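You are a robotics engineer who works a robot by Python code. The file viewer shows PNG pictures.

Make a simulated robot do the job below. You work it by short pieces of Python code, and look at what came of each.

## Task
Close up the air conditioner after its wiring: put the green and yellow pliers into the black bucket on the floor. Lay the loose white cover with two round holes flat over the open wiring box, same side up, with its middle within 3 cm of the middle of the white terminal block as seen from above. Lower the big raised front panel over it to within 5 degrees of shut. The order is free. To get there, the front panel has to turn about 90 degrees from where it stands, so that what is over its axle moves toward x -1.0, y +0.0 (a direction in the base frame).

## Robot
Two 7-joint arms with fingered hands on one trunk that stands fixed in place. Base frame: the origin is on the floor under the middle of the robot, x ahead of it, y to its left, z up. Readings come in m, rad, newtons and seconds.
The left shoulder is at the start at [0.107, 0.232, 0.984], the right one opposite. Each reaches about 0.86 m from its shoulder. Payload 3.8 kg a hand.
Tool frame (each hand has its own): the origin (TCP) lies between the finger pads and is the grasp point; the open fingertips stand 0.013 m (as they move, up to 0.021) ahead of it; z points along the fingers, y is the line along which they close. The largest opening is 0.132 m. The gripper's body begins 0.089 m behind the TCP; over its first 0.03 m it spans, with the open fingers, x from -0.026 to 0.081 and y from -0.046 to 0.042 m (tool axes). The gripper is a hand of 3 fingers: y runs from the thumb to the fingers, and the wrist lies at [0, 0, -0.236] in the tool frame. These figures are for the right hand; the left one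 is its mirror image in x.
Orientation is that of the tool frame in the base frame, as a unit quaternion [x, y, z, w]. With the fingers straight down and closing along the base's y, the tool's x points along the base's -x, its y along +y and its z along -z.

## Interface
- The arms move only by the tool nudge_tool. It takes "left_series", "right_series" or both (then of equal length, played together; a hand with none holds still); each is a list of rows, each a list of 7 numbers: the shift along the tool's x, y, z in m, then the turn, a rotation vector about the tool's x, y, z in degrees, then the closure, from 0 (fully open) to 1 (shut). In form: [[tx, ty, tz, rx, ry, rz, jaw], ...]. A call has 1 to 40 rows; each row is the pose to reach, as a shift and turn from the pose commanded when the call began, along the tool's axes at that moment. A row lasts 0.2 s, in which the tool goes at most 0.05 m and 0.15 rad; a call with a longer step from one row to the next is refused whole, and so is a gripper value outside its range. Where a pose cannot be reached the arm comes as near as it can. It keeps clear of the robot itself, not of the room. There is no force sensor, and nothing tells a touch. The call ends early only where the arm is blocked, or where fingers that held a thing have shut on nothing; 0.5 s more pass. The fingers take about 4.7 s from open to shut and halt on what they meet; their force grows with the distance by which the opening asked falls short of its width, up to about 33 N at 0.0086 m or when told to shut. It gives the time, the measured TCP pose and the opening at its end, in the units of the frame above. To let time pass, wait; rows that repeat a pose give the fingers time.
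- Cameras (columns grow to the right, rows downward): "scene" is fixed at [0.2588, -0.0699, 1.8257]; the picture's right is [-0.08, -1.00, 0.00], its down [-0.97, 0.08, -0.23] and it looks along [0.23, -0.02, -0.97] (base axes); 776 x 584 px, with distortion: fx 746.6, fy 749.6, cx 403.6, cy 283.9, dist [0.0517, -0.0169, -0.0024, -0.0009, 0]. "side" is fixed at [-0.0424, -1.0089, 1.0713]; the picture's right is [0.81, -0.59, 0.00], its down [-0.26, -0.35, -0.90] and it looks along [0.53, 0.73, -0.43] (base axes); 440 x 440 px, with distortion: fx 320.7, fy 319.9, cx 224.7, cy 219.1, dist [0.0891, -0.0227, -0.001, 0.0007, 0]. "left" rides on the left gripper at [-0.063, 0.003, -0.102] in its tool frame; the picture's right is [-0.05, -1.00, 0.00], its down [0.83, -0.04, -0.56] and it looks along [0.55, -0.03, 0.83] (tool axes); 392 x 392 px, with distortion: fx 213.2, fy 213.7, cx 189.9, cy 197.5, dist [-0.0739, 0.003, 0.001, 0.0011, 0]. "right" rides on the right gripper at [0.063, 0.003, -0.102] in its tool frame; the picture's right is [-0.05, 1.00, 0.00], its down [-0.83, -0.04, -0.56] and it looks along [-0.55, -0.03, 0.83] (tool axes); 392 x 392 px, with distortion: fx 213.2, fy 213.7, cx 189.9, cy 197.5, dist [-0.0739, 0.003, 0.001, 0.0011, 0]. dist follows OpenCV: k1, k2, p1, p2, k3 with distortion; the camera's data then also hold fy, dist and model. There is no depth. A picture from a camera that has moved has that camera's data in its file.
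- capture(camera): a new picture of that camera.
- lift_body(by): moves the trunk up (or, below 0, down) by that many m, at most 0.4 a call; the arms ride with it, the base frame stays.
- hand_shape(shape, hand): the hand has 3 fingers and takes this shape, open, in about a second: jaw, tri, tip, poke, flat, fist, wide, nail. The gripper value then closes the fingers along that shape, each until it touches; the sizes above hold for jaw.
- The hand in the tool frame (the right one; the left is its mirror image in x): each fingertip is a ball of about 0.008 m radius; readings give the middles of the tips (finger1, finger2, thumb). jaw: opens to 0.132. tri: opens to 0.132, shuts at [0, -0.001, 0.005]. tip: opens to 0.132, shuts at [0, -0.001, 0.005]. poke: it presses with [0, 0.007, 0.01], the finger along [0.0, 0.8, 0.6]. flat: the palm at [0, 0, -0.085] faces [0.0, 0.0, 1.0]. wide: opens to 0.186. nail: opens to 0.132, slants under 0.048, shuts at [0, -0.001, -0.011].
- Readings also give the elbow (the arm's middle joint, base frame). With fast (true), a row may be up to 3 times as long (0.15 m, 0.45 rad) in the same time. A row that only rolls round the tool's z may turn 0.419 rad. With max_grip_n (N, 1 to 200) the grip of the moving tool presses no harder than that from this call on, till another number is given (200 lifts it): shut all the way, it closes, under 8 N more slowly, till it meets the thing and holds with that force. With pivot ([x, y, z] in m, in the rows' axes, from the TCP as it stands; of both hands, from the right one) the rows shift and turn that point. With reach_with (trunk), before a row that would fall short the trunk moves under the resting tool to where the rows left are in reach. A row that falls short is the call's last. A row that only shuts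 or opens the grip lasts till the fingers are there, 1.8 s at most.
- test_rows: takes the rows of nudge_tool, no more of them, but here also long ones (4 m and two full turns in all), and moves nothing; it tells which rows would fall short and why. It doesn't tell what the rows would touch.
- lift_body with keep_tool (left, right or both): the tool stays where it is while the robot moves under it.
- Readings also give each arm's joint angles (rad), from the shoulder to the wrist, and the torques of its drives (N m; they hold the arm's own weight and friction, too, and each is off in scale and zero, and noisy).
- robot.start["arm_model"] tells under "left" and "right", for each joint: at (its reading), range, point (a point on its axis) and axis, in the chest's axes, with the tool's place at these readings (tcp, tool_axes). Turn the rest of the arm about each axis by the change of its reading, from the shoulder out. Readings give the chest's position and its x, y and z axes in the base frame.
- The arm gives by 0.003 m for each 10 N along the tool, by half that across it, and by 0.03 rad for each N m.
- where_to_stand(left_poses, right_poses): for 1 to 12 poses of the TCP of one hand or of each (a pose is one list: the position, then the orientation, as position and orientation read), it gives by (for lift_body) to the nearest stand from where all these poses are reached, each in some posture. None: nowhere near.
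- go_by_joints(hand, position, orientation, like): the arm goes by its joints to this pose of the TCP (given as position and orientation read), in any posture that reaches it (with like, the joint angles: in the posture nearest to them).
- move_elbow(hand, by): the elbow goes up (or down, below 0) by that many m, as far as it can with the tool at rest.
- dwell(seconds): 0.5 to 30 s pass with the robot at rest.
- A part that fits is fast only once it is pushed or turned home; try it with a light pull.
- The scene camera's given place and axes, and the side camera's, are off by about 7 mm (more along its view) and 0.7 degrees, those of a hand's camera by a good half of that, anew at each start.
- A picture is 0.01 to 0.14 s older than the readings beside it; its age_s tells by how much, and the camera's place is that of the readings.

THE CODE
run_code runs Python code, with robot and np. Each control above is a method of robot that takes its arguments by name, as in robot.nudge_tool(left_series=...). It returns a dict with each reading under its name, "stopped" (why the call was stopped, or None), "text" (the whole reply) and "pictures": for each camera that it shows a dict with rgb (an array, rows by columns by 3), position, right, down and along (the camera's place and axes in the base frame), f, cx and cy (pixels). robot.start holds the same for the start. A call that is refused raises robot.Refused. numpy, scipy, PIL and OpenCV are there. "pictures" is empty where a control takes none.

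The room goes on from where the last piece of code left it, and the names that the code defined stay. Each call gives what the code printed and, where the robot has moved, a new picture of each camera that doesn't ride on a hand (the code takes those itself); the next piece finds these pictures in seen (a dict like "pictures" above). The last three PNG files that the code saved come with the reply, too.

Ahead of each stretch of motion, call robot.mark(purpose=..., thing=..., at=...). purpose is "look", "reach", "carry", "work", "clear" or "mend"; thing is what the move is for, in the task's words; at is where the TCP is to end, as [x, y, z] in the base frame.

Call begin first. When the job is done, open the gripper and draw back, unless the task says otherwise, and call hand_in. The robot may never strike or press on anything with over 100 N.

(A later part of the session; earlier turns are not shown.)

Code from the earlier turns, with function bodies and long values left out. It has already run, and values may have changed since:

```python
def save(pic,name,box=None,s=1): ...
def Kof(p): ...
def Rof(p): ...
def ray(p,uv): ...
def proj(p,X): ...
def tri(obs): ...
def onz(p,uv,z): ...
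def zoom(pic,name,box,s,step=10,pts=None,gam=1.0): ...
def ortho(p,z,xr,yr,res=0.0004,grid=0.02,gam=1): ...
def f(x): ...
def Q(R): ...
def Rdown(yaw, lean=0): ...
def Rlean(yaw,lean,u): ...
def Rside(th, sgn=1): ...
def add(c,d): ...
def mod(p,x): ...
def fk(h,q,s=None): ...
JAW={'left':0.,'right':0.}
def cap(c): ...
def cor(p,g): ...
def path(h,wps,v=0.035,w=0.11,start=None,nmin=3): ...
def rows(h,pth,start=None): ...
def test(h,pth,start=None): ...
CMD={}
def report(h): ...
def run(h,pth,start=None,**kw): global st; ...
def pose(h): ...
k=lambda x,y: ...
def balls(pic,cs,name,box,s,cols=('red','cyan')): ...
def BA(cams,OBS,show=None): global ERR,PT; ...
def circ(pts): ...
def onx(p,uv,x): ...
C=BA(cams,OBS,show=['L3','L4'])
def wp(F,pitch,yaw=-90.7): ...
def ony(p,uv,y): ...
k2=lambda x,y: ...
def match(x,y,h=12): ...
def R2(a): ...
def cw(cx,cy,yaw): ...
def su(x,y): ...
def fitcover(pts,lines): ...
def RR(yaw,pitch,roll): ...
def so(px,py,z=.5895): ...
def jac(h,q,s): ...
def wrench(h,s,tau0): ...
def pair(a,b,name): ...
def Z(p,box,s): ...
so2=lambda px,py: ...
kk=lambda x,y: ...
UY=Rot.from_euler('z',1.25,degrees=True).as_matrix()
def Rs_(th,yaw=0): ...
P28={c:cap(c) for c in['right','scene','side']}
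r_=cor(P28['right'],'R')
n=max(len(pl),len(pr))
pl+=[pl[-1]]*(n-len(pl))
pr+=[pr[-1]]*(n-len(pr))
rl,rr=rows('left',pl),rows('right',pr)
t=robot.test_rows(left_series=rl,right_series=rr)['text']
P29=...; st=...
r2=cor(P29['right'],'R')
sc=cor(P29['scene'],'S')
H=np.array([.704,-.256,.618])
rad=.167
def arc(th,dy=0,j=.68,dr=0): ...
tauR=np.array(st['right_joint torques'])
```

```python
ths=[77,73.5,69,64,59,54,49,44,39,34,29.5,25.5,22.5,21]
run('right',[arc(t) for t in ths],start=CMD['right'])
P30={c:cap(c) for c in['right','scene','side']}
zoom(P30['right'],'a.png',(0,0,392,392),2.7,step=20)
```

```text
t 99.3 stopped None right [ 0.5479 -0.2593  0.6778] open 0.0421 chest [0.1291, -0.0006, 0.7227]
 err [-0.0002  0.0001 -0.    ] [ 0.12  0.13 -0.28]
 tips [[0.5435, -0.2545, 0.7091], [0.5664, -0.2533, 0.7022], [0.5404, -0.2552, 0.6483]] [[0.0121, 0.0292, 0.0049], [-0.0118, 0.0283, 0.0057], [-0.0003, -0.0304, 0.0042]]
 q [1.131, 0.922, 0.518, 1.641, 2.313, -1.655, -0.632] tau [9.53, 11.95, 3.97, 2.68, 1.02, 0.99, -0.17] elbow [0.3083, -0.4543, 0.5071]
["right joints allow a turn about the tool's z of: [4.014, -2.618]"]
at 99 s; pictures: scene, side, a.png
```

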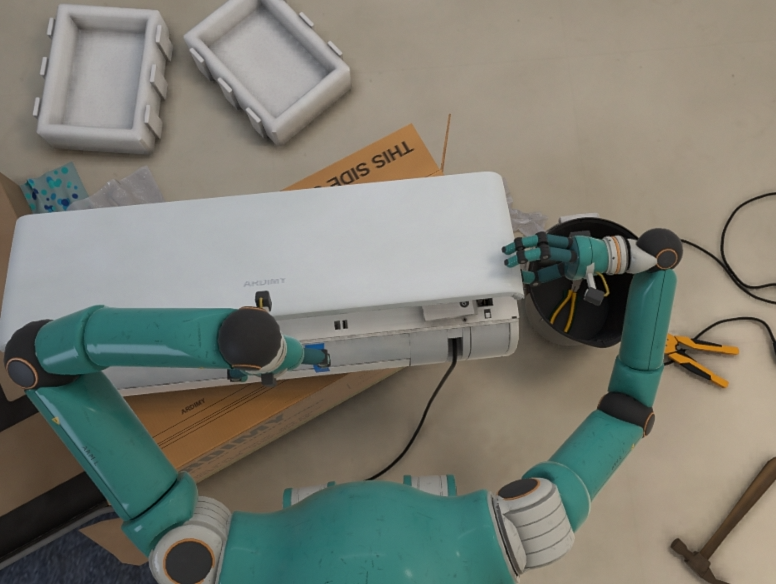

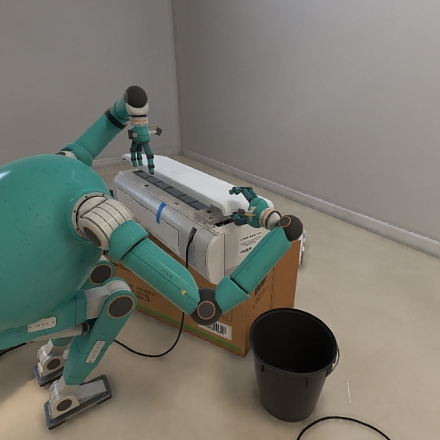

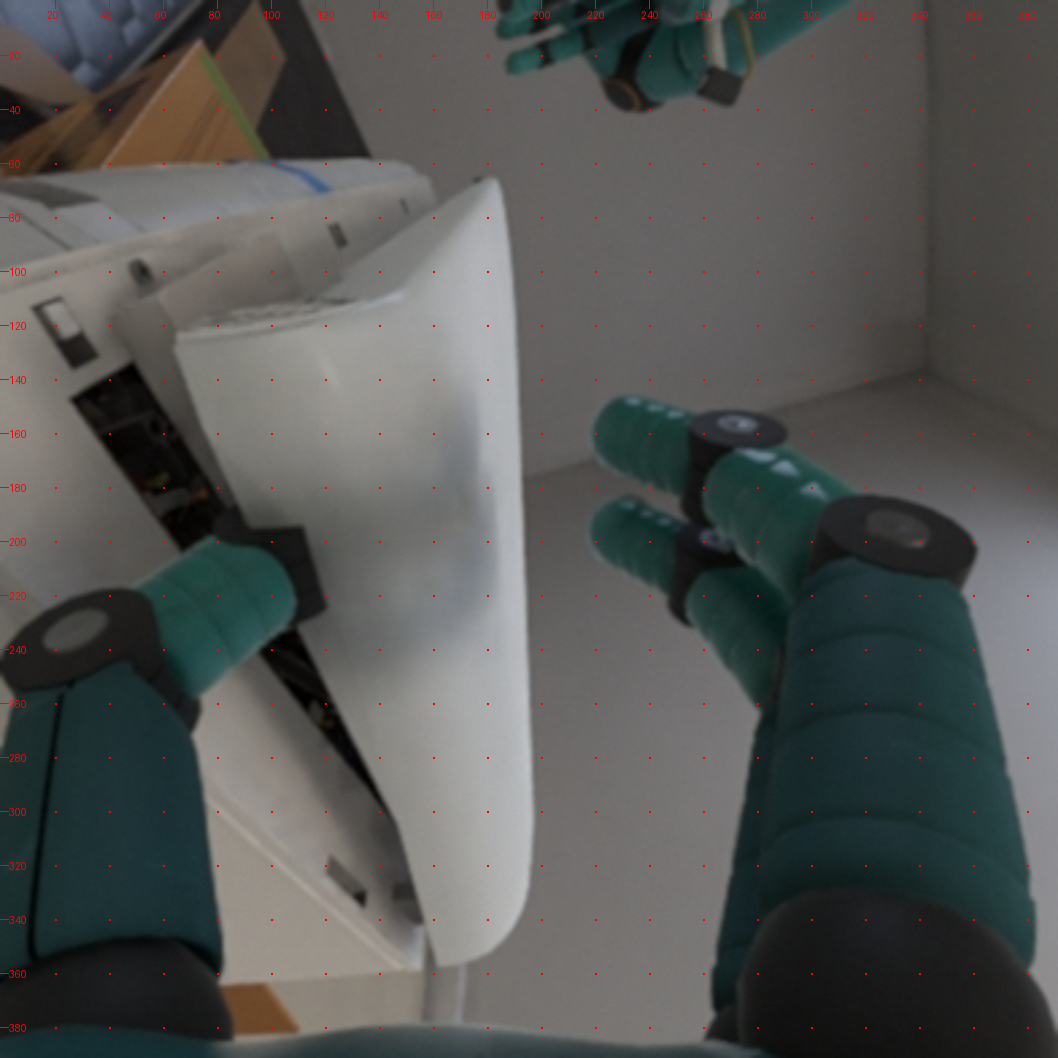

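```python
P31={c:cap(c) for c in['right','scene','side']}
zoom(P31['right'],'a.png',(0,0,392,392),2.7,step=20)
r3=cor(P30['right'],'R')
a0=np.array([.6819,.8229]);b0=np.array([.692,.598])
def pang(a,b):
    d0=a0-b0;d=a-b;ang=np.degrees(np.arctan2(d[1],d[0])%(2*np.pi)-np.arctan2(d0[1],d0[0]));Rm=R2(ang)
    h=np.linalg.solve(np.eye(2)-Rm,(a+b)/2-Rm@(a0+b0)/2);return round(ang,1),h.round(4),np.linalg.norm(d).round(4)
a=ony(r3,k(176,347),-.278);b=ony(r3,k(437,965),-.274);print(a,b,pang(a[[0,2]],b[[0,2]]))
print('box_nr',ony(r3,k(70,399),-.238),'corner',ony(r3,k(424,925),-.274))
zoom(P31['side'],'b.png',(170,160,290,250),9,step=10)
zoom(P31['scene'],'c.png',(400,160,560,360),5,step=10)
```

```text
[ 0.49977318 -0.278       0.64626705] [ 0.7201005  -0.274       0.59841387] (np.float64(75.2), array([0.7057, 0.6164]), np.float64(0.2255))
box_nr [ 0.50367771 -0.238       0.58900403] corner [ 0.6868171 -0.274      0.6072489]
at 99 s; pictures: a.png, b.png, c.png
```

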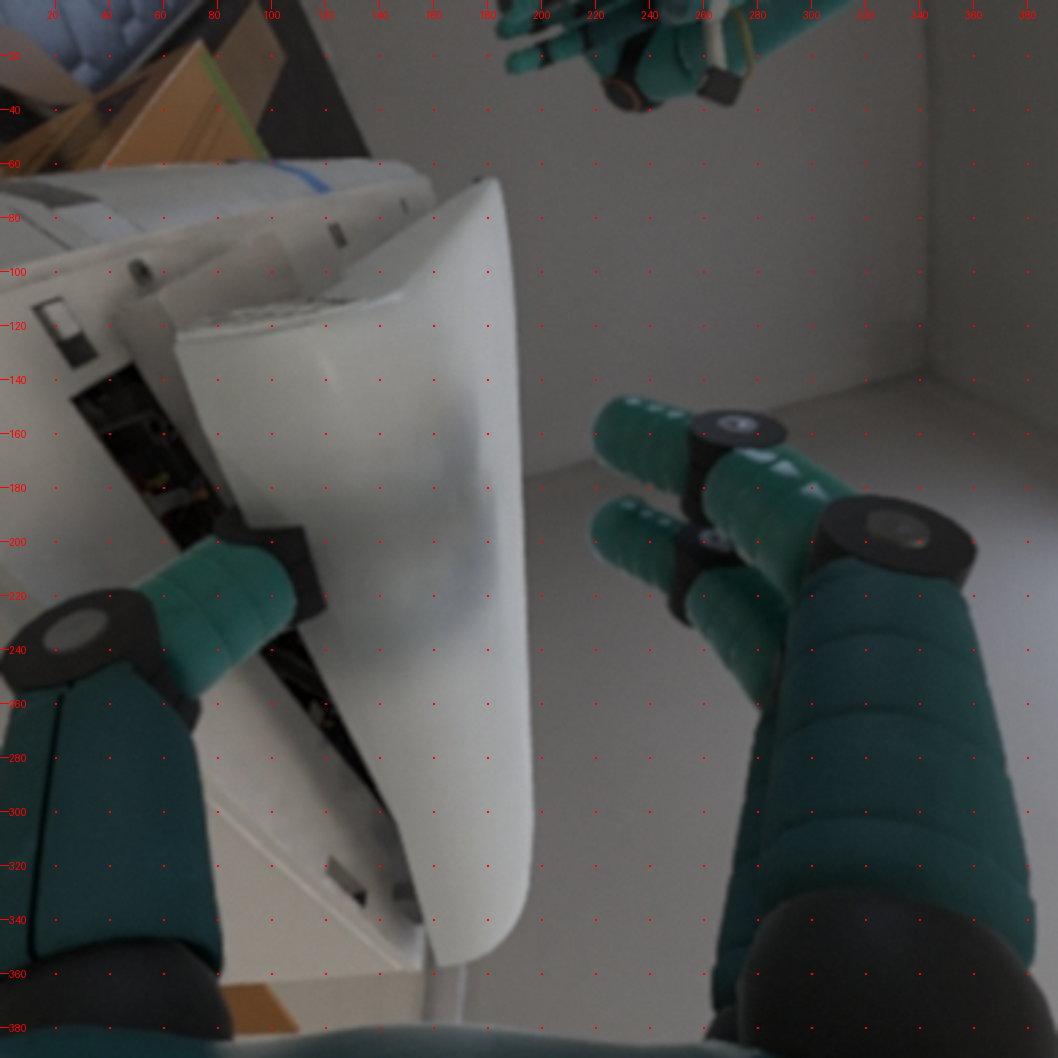

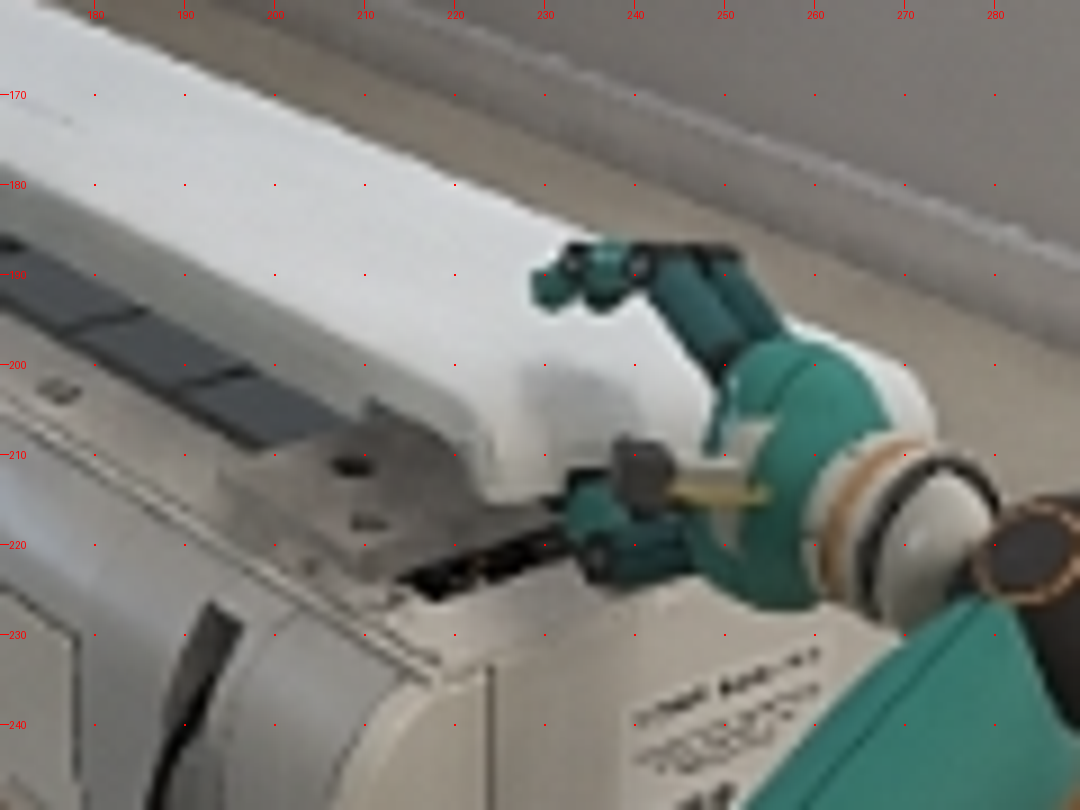

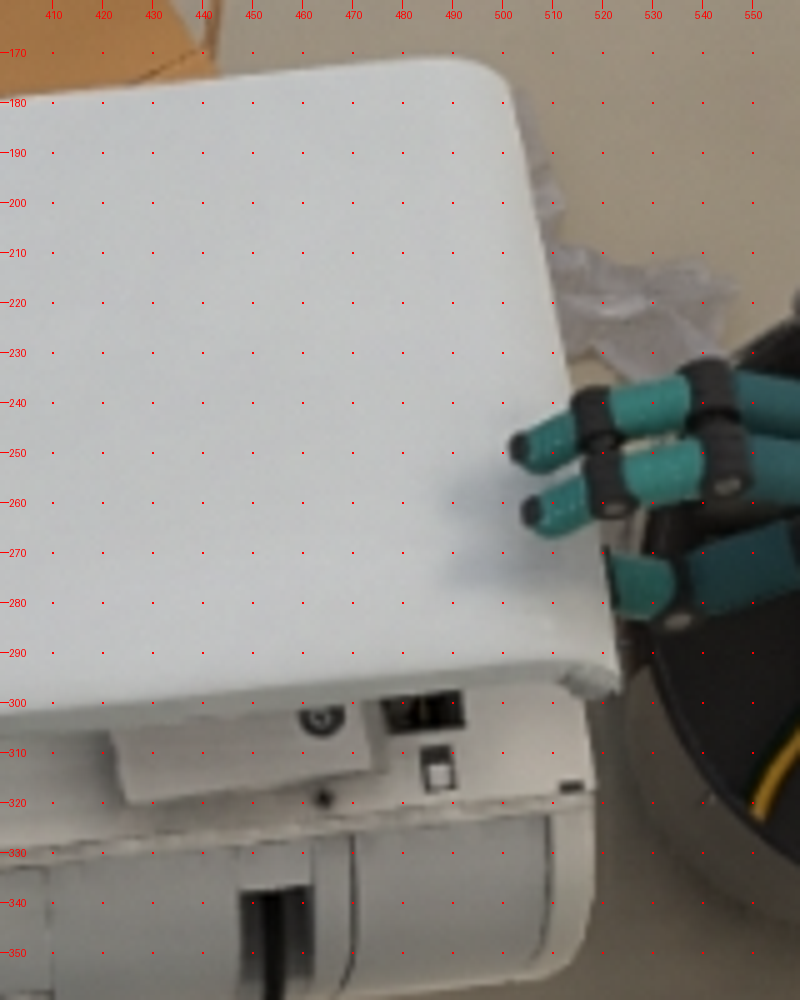

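```python
run('right',[arc(t) for t in [19.5,17,14.5,12,9.5,7.5,6,5.3]],start=CMD['right'])
P32={c:cap(c) for c in['right','scene','side']}
zoom(P32['right'],'a.png',(0,0,392,392),2.7,step=20)
zoom(P32['side'],'b.png',(170,160,290,250),9,step=10)
```

```text
t 101.4 stopped None right [ 0.5374 -0.2608  0.6363] open 0.0398 chest [0.1289, -0.0005, 0.7227]
 err [-0.0004 -0.0012  0.0029] [-0.01  0.07 -0.12]
 tips [[0.5246, -0.2561, 0.6653], [0.5485, -0.2549, 0.6648], [0.5383, -0.2574, 0.6102]] [[0.0121, 0.0292, 0.0049], [-0.0118, 0.0283, 0.0057], [-0.0005, -0.0261, 0.0034]]
 q [1.08, 0.812, 0.574, 1.656, 2.239, -1.731, -0.948] tau [7.12, 10.49, 1.64, 2.55, -0.01, 0.04, -0.18] elbow [0.2926, -0.4369, 0.4795]
["right joints allow a turn about the tool's z of: [4.363, -2.094]"]
at 102 s; pictures: scene, side, a.png, b.png
```

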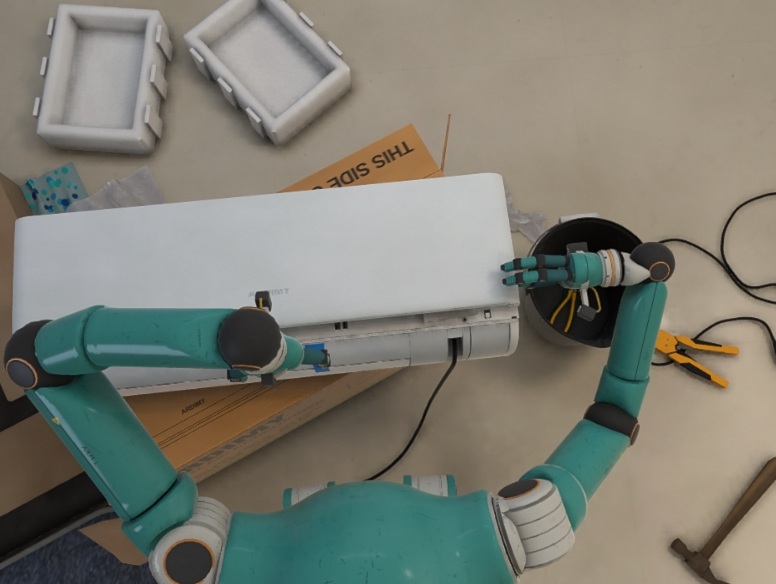

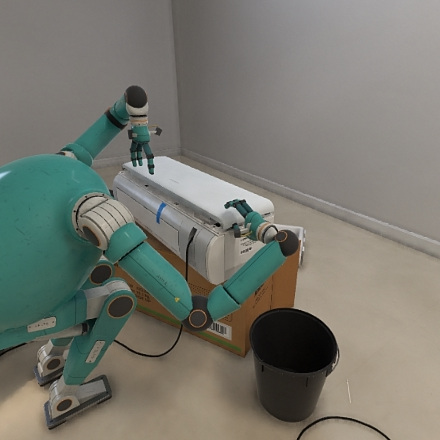

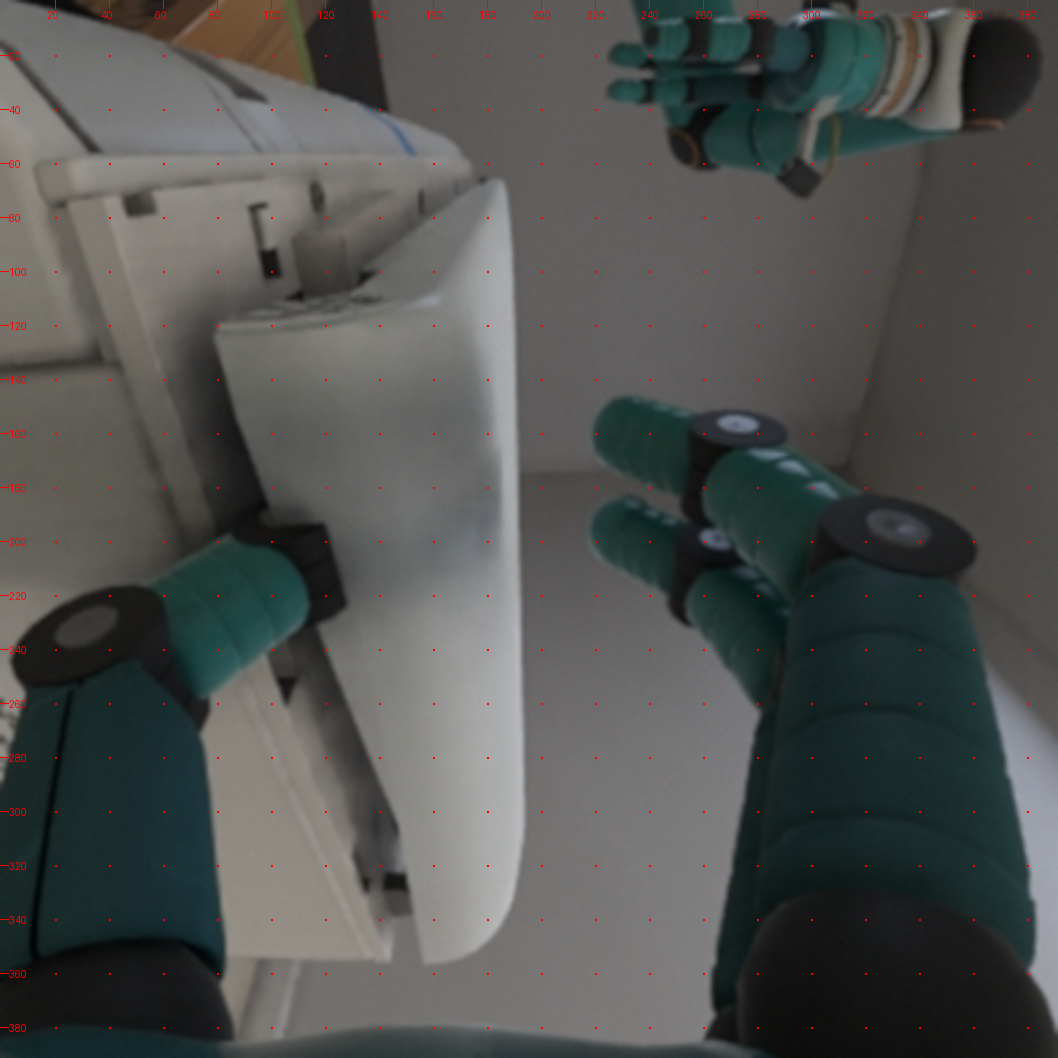

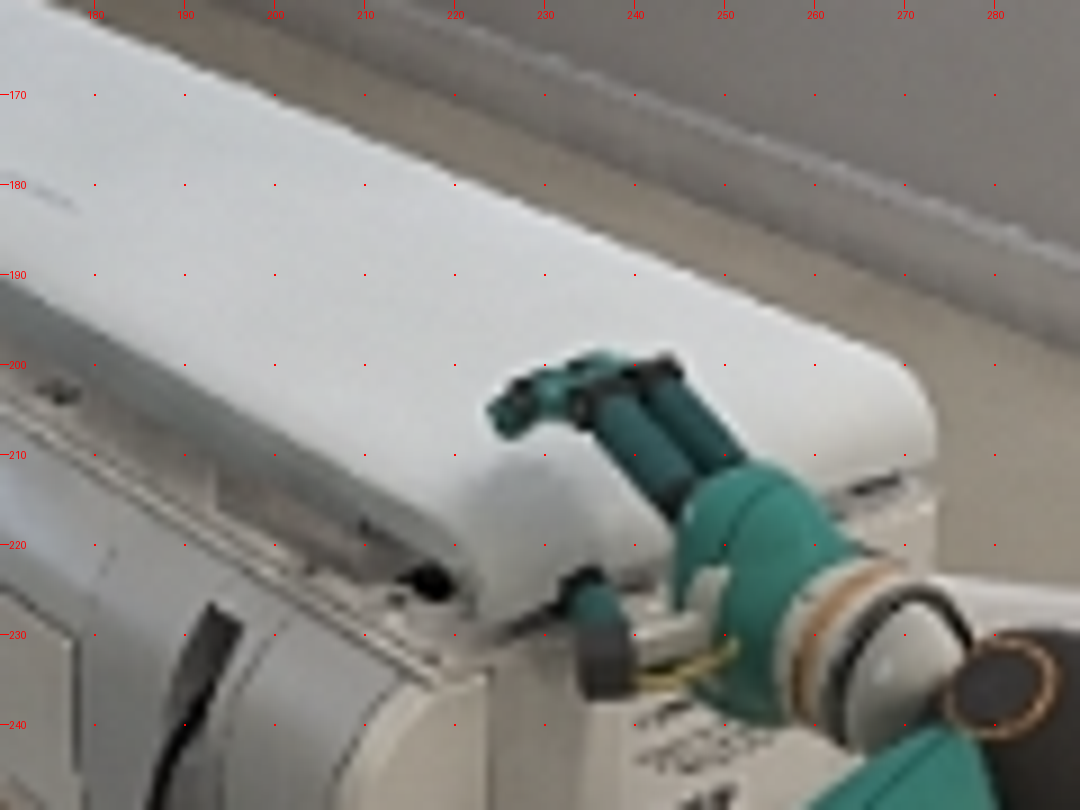

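```python
r3=cor(P32['right'],'R');a=ony(r3,k(215,337),-.278);b=ony(r3,k(422,962),-.274);print(a,b,pang(a[[0,2]],b[[0,2]]))
robot.mark(purpose='clear',thing='big raised front panel',at=arc(5.8,-.1)[0].tolist())
run('right',[arc(5.8,dy) for dy in [-.003,-.008,-.014,-.021,-.028,-.036]],start=CMD['right'])
P33={c:cap(c) for c in['right','scene','side']}
zoom(P33['right'],'a.png',(0,0,392,392),2.7,step=20)
```

```text
[ 0.49868493 -0.278       0.59690924] [ 0.72811281 -0.274       0.59961952] (np.float64(88.1), array([0.7082, 0.6163]), np.float64(0.2294))
t 103.2 stopped None right [ 0.5385 -0.2962  0.6349] open 0.0419 chest [0.1291, -0.0006, 0.7227]
 err [-0.0002 -0.0006  0.    ] [-0.01 -0.03 -0.2 ]
 tips [[0.5259, -0.2915, 0.6639], [0.5498, -0.2903, 0.6633], [0.5382, -0.2915, 0.603]] [[0.0121, 0.0292, 0.0049], [-0.0118, 0.0283, 0.0057], [0.0006, -0.0319, 0.0047]]
 q [1.082, 0.859, 0.611, 1.552, 2.272, -1.81, -0.979] tau [7.55, 11.93, 2.95, 3.45, 0.89, 0.58, -0.11] elbow [0.2914, -0.4459, 0.4917]
["right joints allow a turn about the tool's z of: [4.363, -2.094]"]
at 103 s; pictures: scene, side, a.png
```

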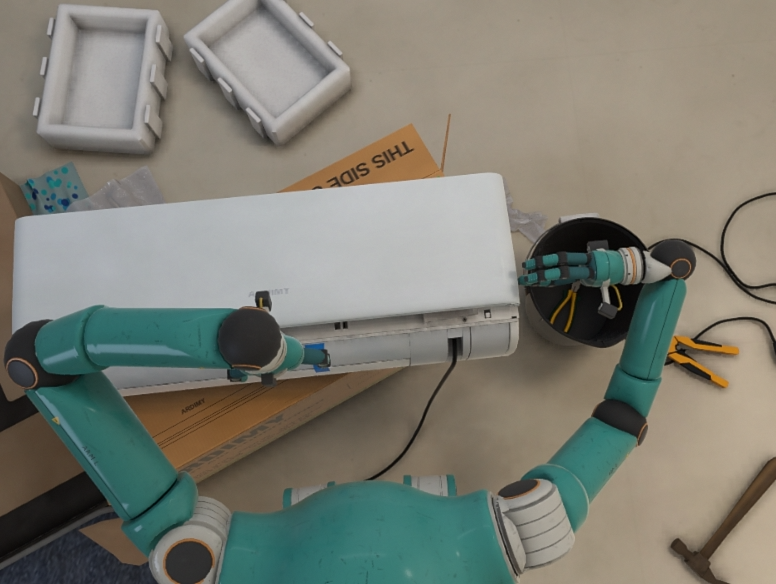

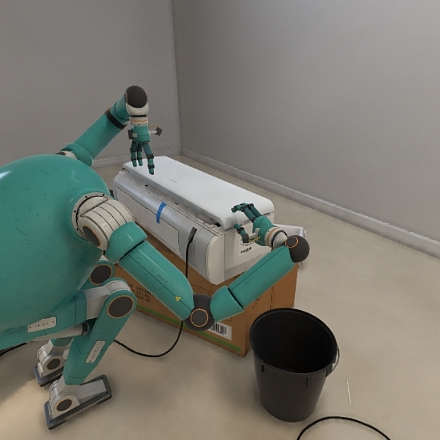

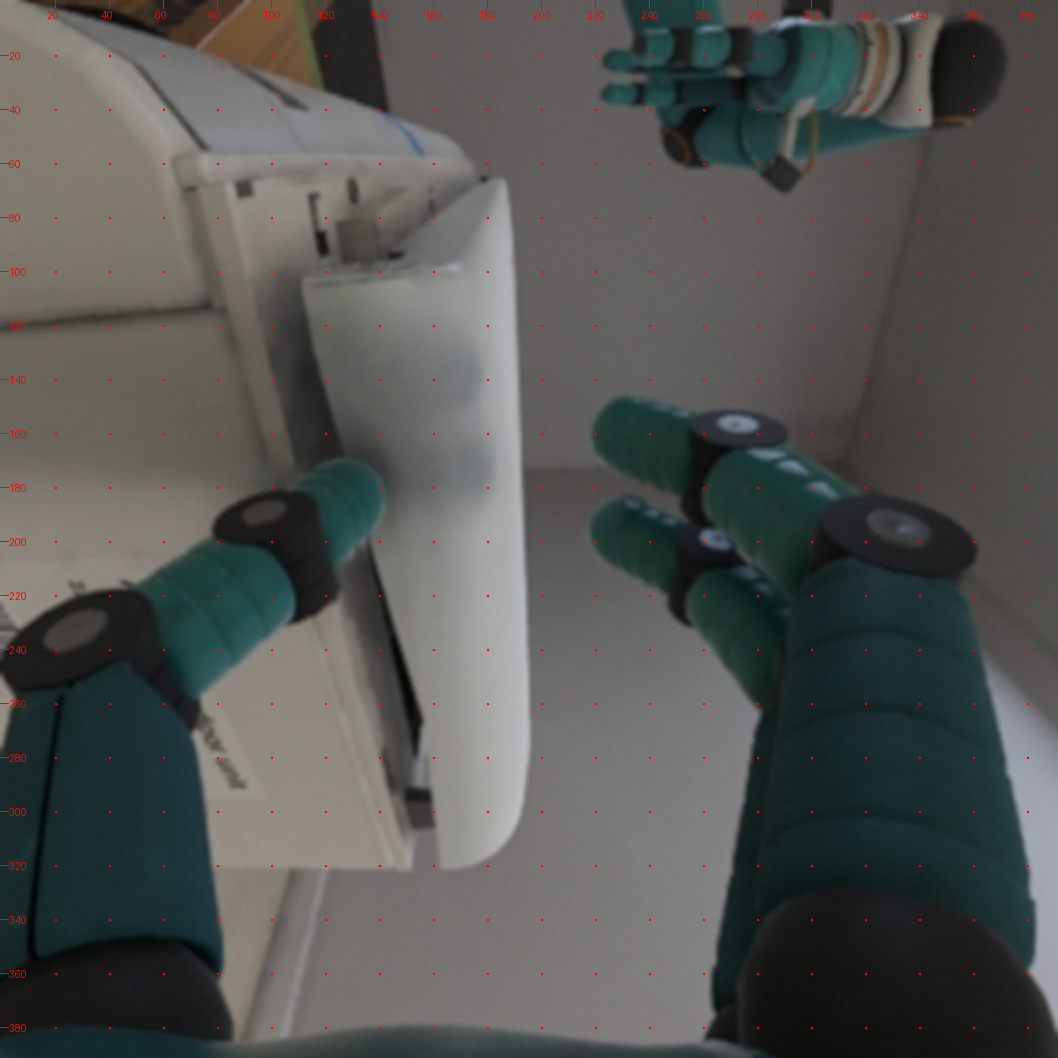

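```python
r3=cor(P33['right'],'R');a=ony(r3,k(303,287),-.278);b=ony(r3,k(440,867),-.274);print(a.round(4),b.round(4),pang(a[[0,2]],b[[0,2]]))
print('rim edge',ony(r3,k(245,290),-.2785).round(4),ony(r3,k(292,450),-.2775).round(4),ony(r3,k(412,868),-.274).round(4))
zoom(P33['right'],'a.png',(80,50,200,125),11,gam=.8)
pair(*[ortho(cor(p['scene'],'S'),0.595,(0.45,0.54),(-0.29,-.09),res=0.00027,grid=0.01) for p in (P29,P33)],'b.png')
pair(Z(P28['side'],(180,200,235,240),13),Z(P33['side'],(180,200,235,240),13),'c.png')
```

```text
[ 0.4981 -0.278   0.5998] [ 0.7229 -0.274   0.6026] (np.float64(88.2), array([0.7051, 0.6163]), np.float64(0.2248))
rim edge [ 0.4978 -0.2785  0.5882] [ 0.5327 -0.2775  0.5895] [ 0.7235 -0.274   0.5908]
at 103 s; pictures: a.png, b.png, c.png
```

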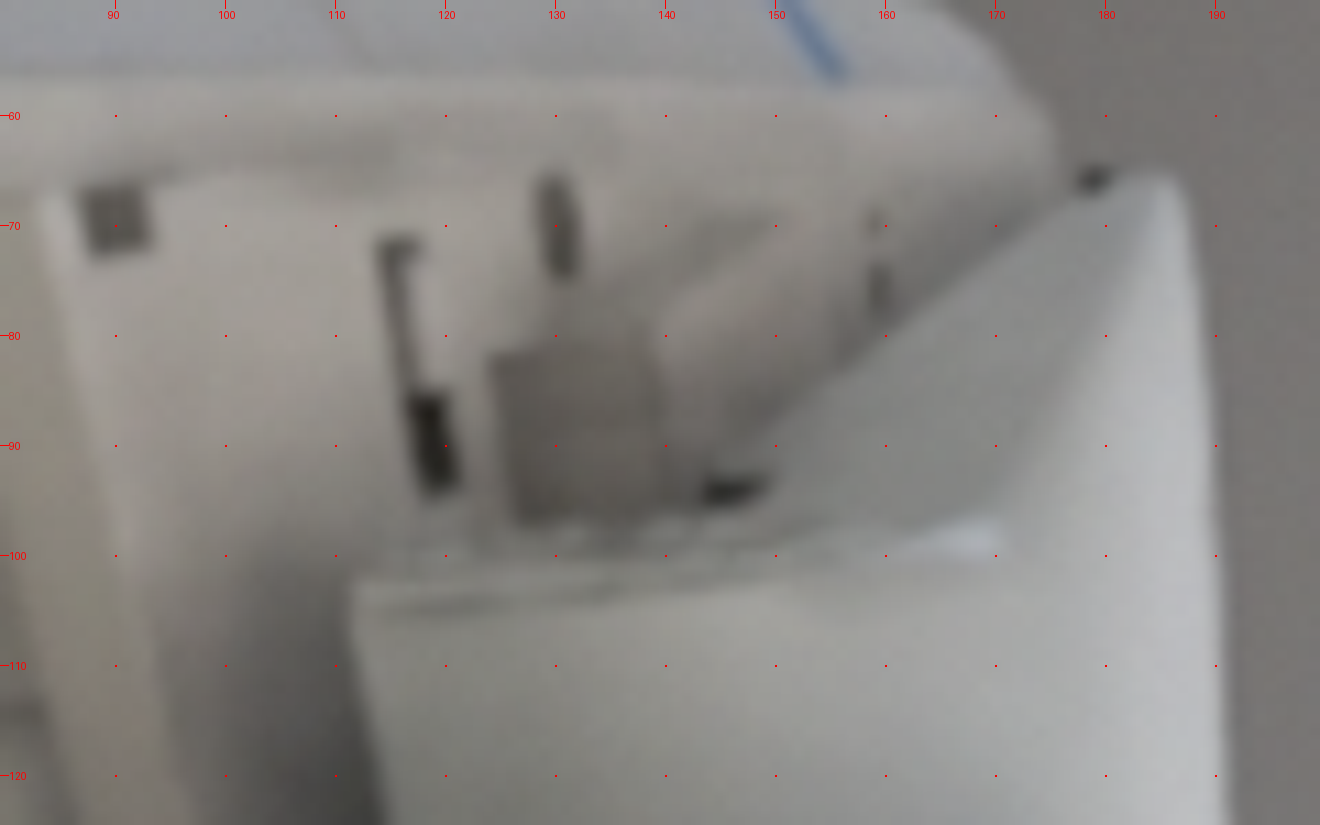

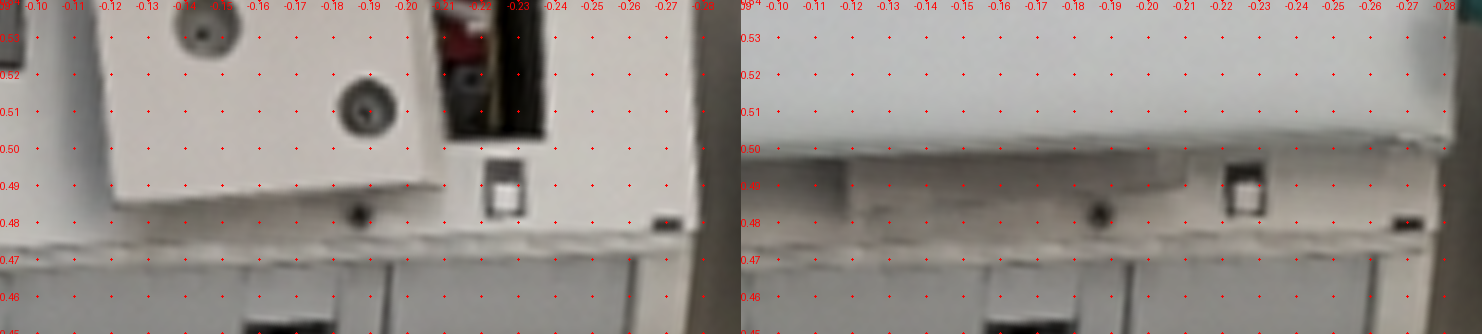

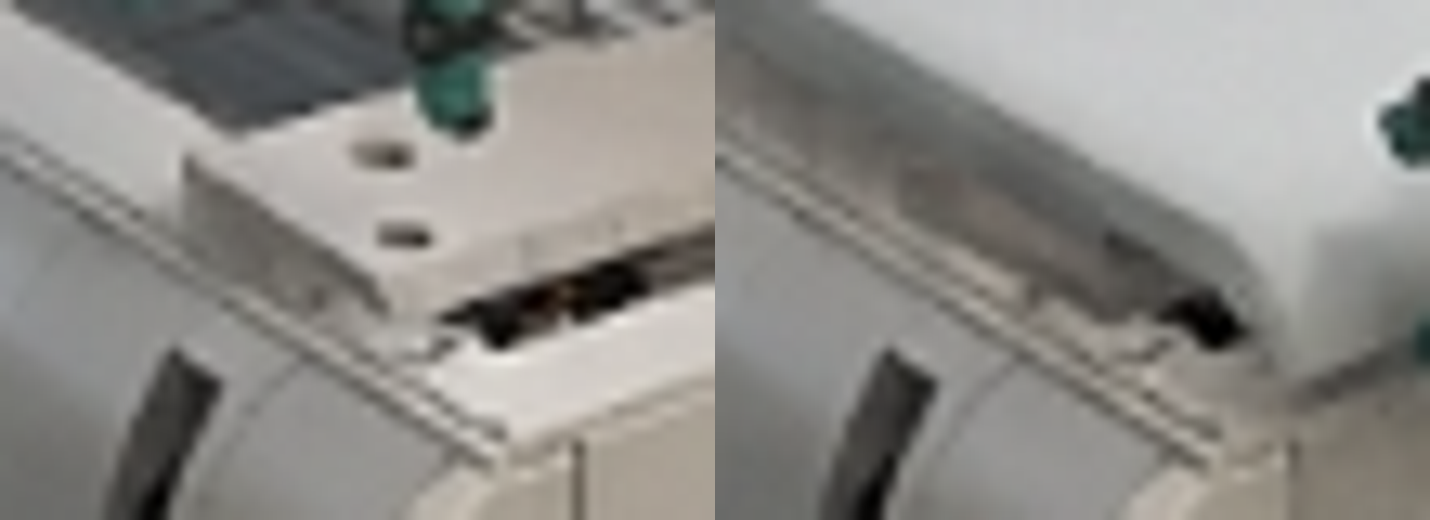

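```python
e=arc(5.8,-.13,0.)
robot.mark(purpose='clear',thing='big raised front panel',at=(e[0]+[0,0,.03]).tolist())
pth=path('right',[(e[0]+[0,0,.03],e[1],.68)],v=.014,start=CMD['right'])
pth=[(p,R,.68*(1-(i+1)/len(pth))) for i,(p,R,j) in enumerate(pth)]
run('right',pth,start=CMD['right'])
F={c:cap(c) for c in['right','scene','side']}
zoom(F['right'],'a.png',(0,0,392,392),2.2,step=40)
zoom(F['scene'],'b.png',(380,150,680,380),3.5,step=50,gam=.8)
```

```text
t 105.6 stopped None right [ 0.54   -0.3904  0.6651] open 0.1301 chest [0.1291, -0.0006, 0.7227]
 err [-0.0007 -0.0008  0.0002] [-0.01 -0.03 -0.2 ]
 tips [[0.5268, -0.3852, 0.7393], [0.5507, -0.3848, 0.7399], [0.5401, -0.3868, 0.5907]] [[0.0122, 0.0744, 0.0054], [-0.0118, 0.0747, 0.0054], [0.0008, -0.0744, 0.0036]]
 q [1.131, 1.086, 0.625, 1.204, 2.395, -1.99, -1.065] tau [7.52, 13.95, 2.97, 3.52, 0.83, 0.57, -0.14] elbow [0.3064, -0.4868, 0.5532]
["right joints allow a turn about the tool's z of: [4.363, -1.92]"]
at 106 s; pictures: scene, side, a.png, b.png
```

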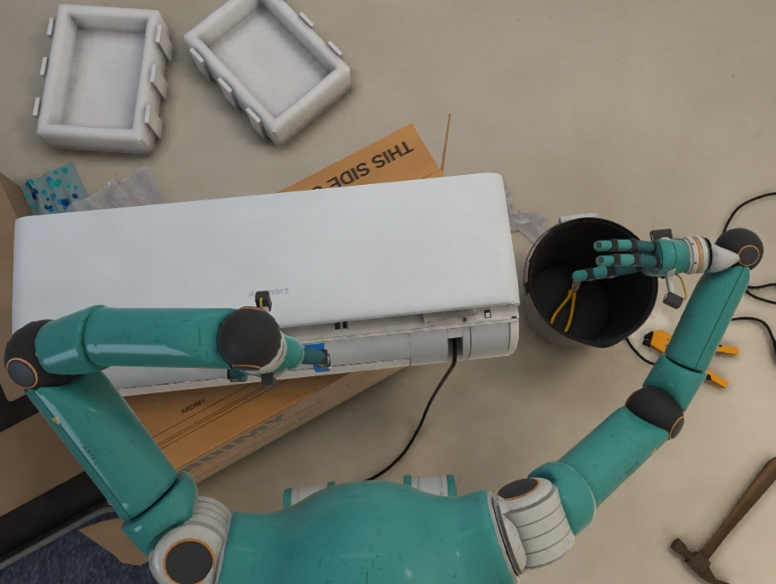

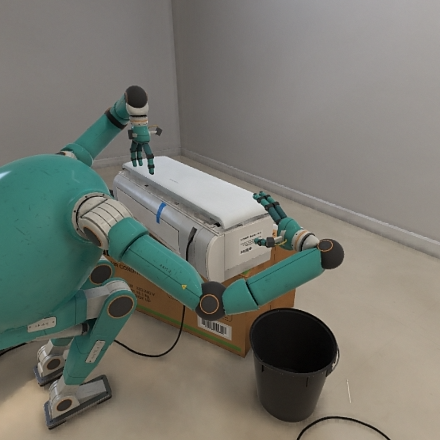

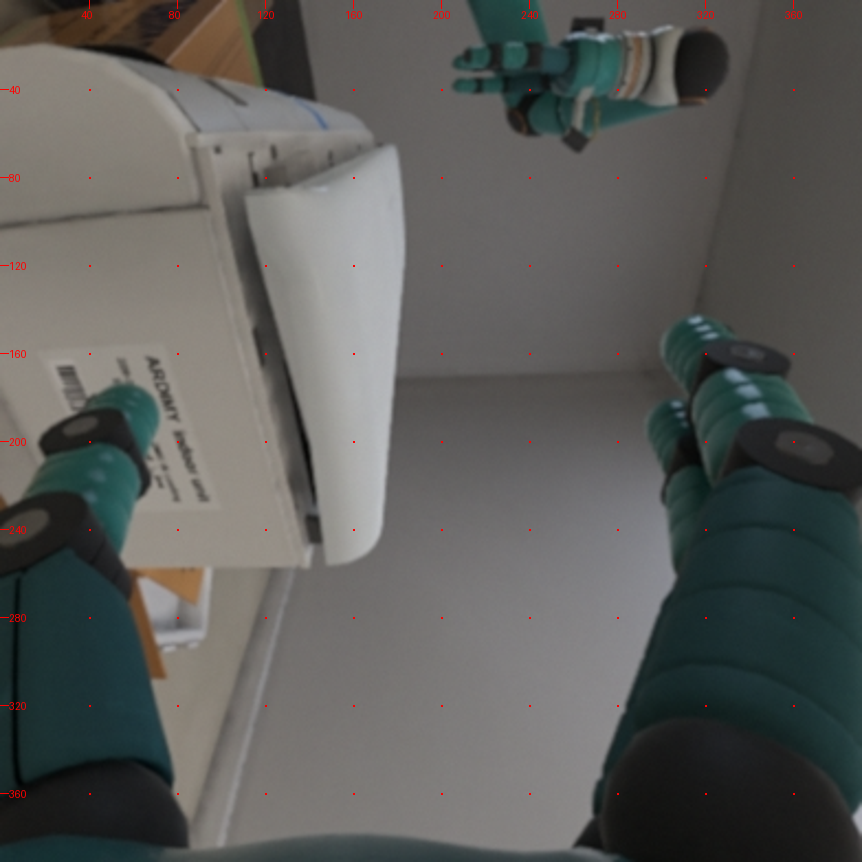

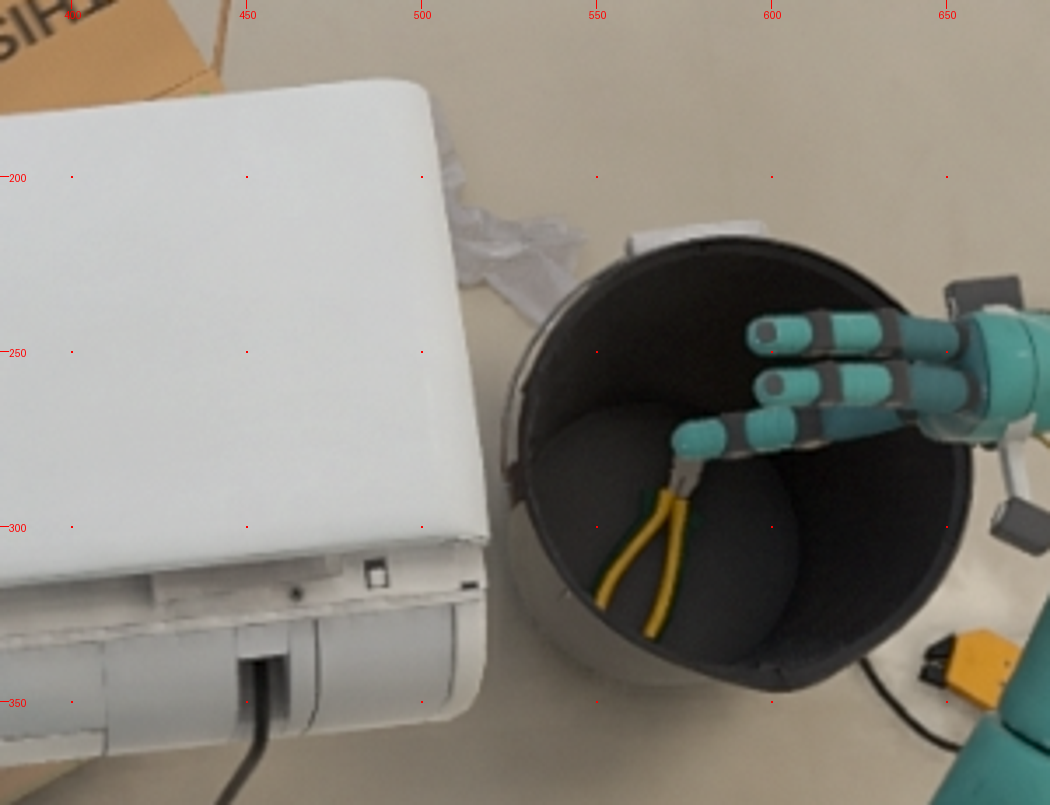

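Request:
hand_in()

```text
Handed in.
```

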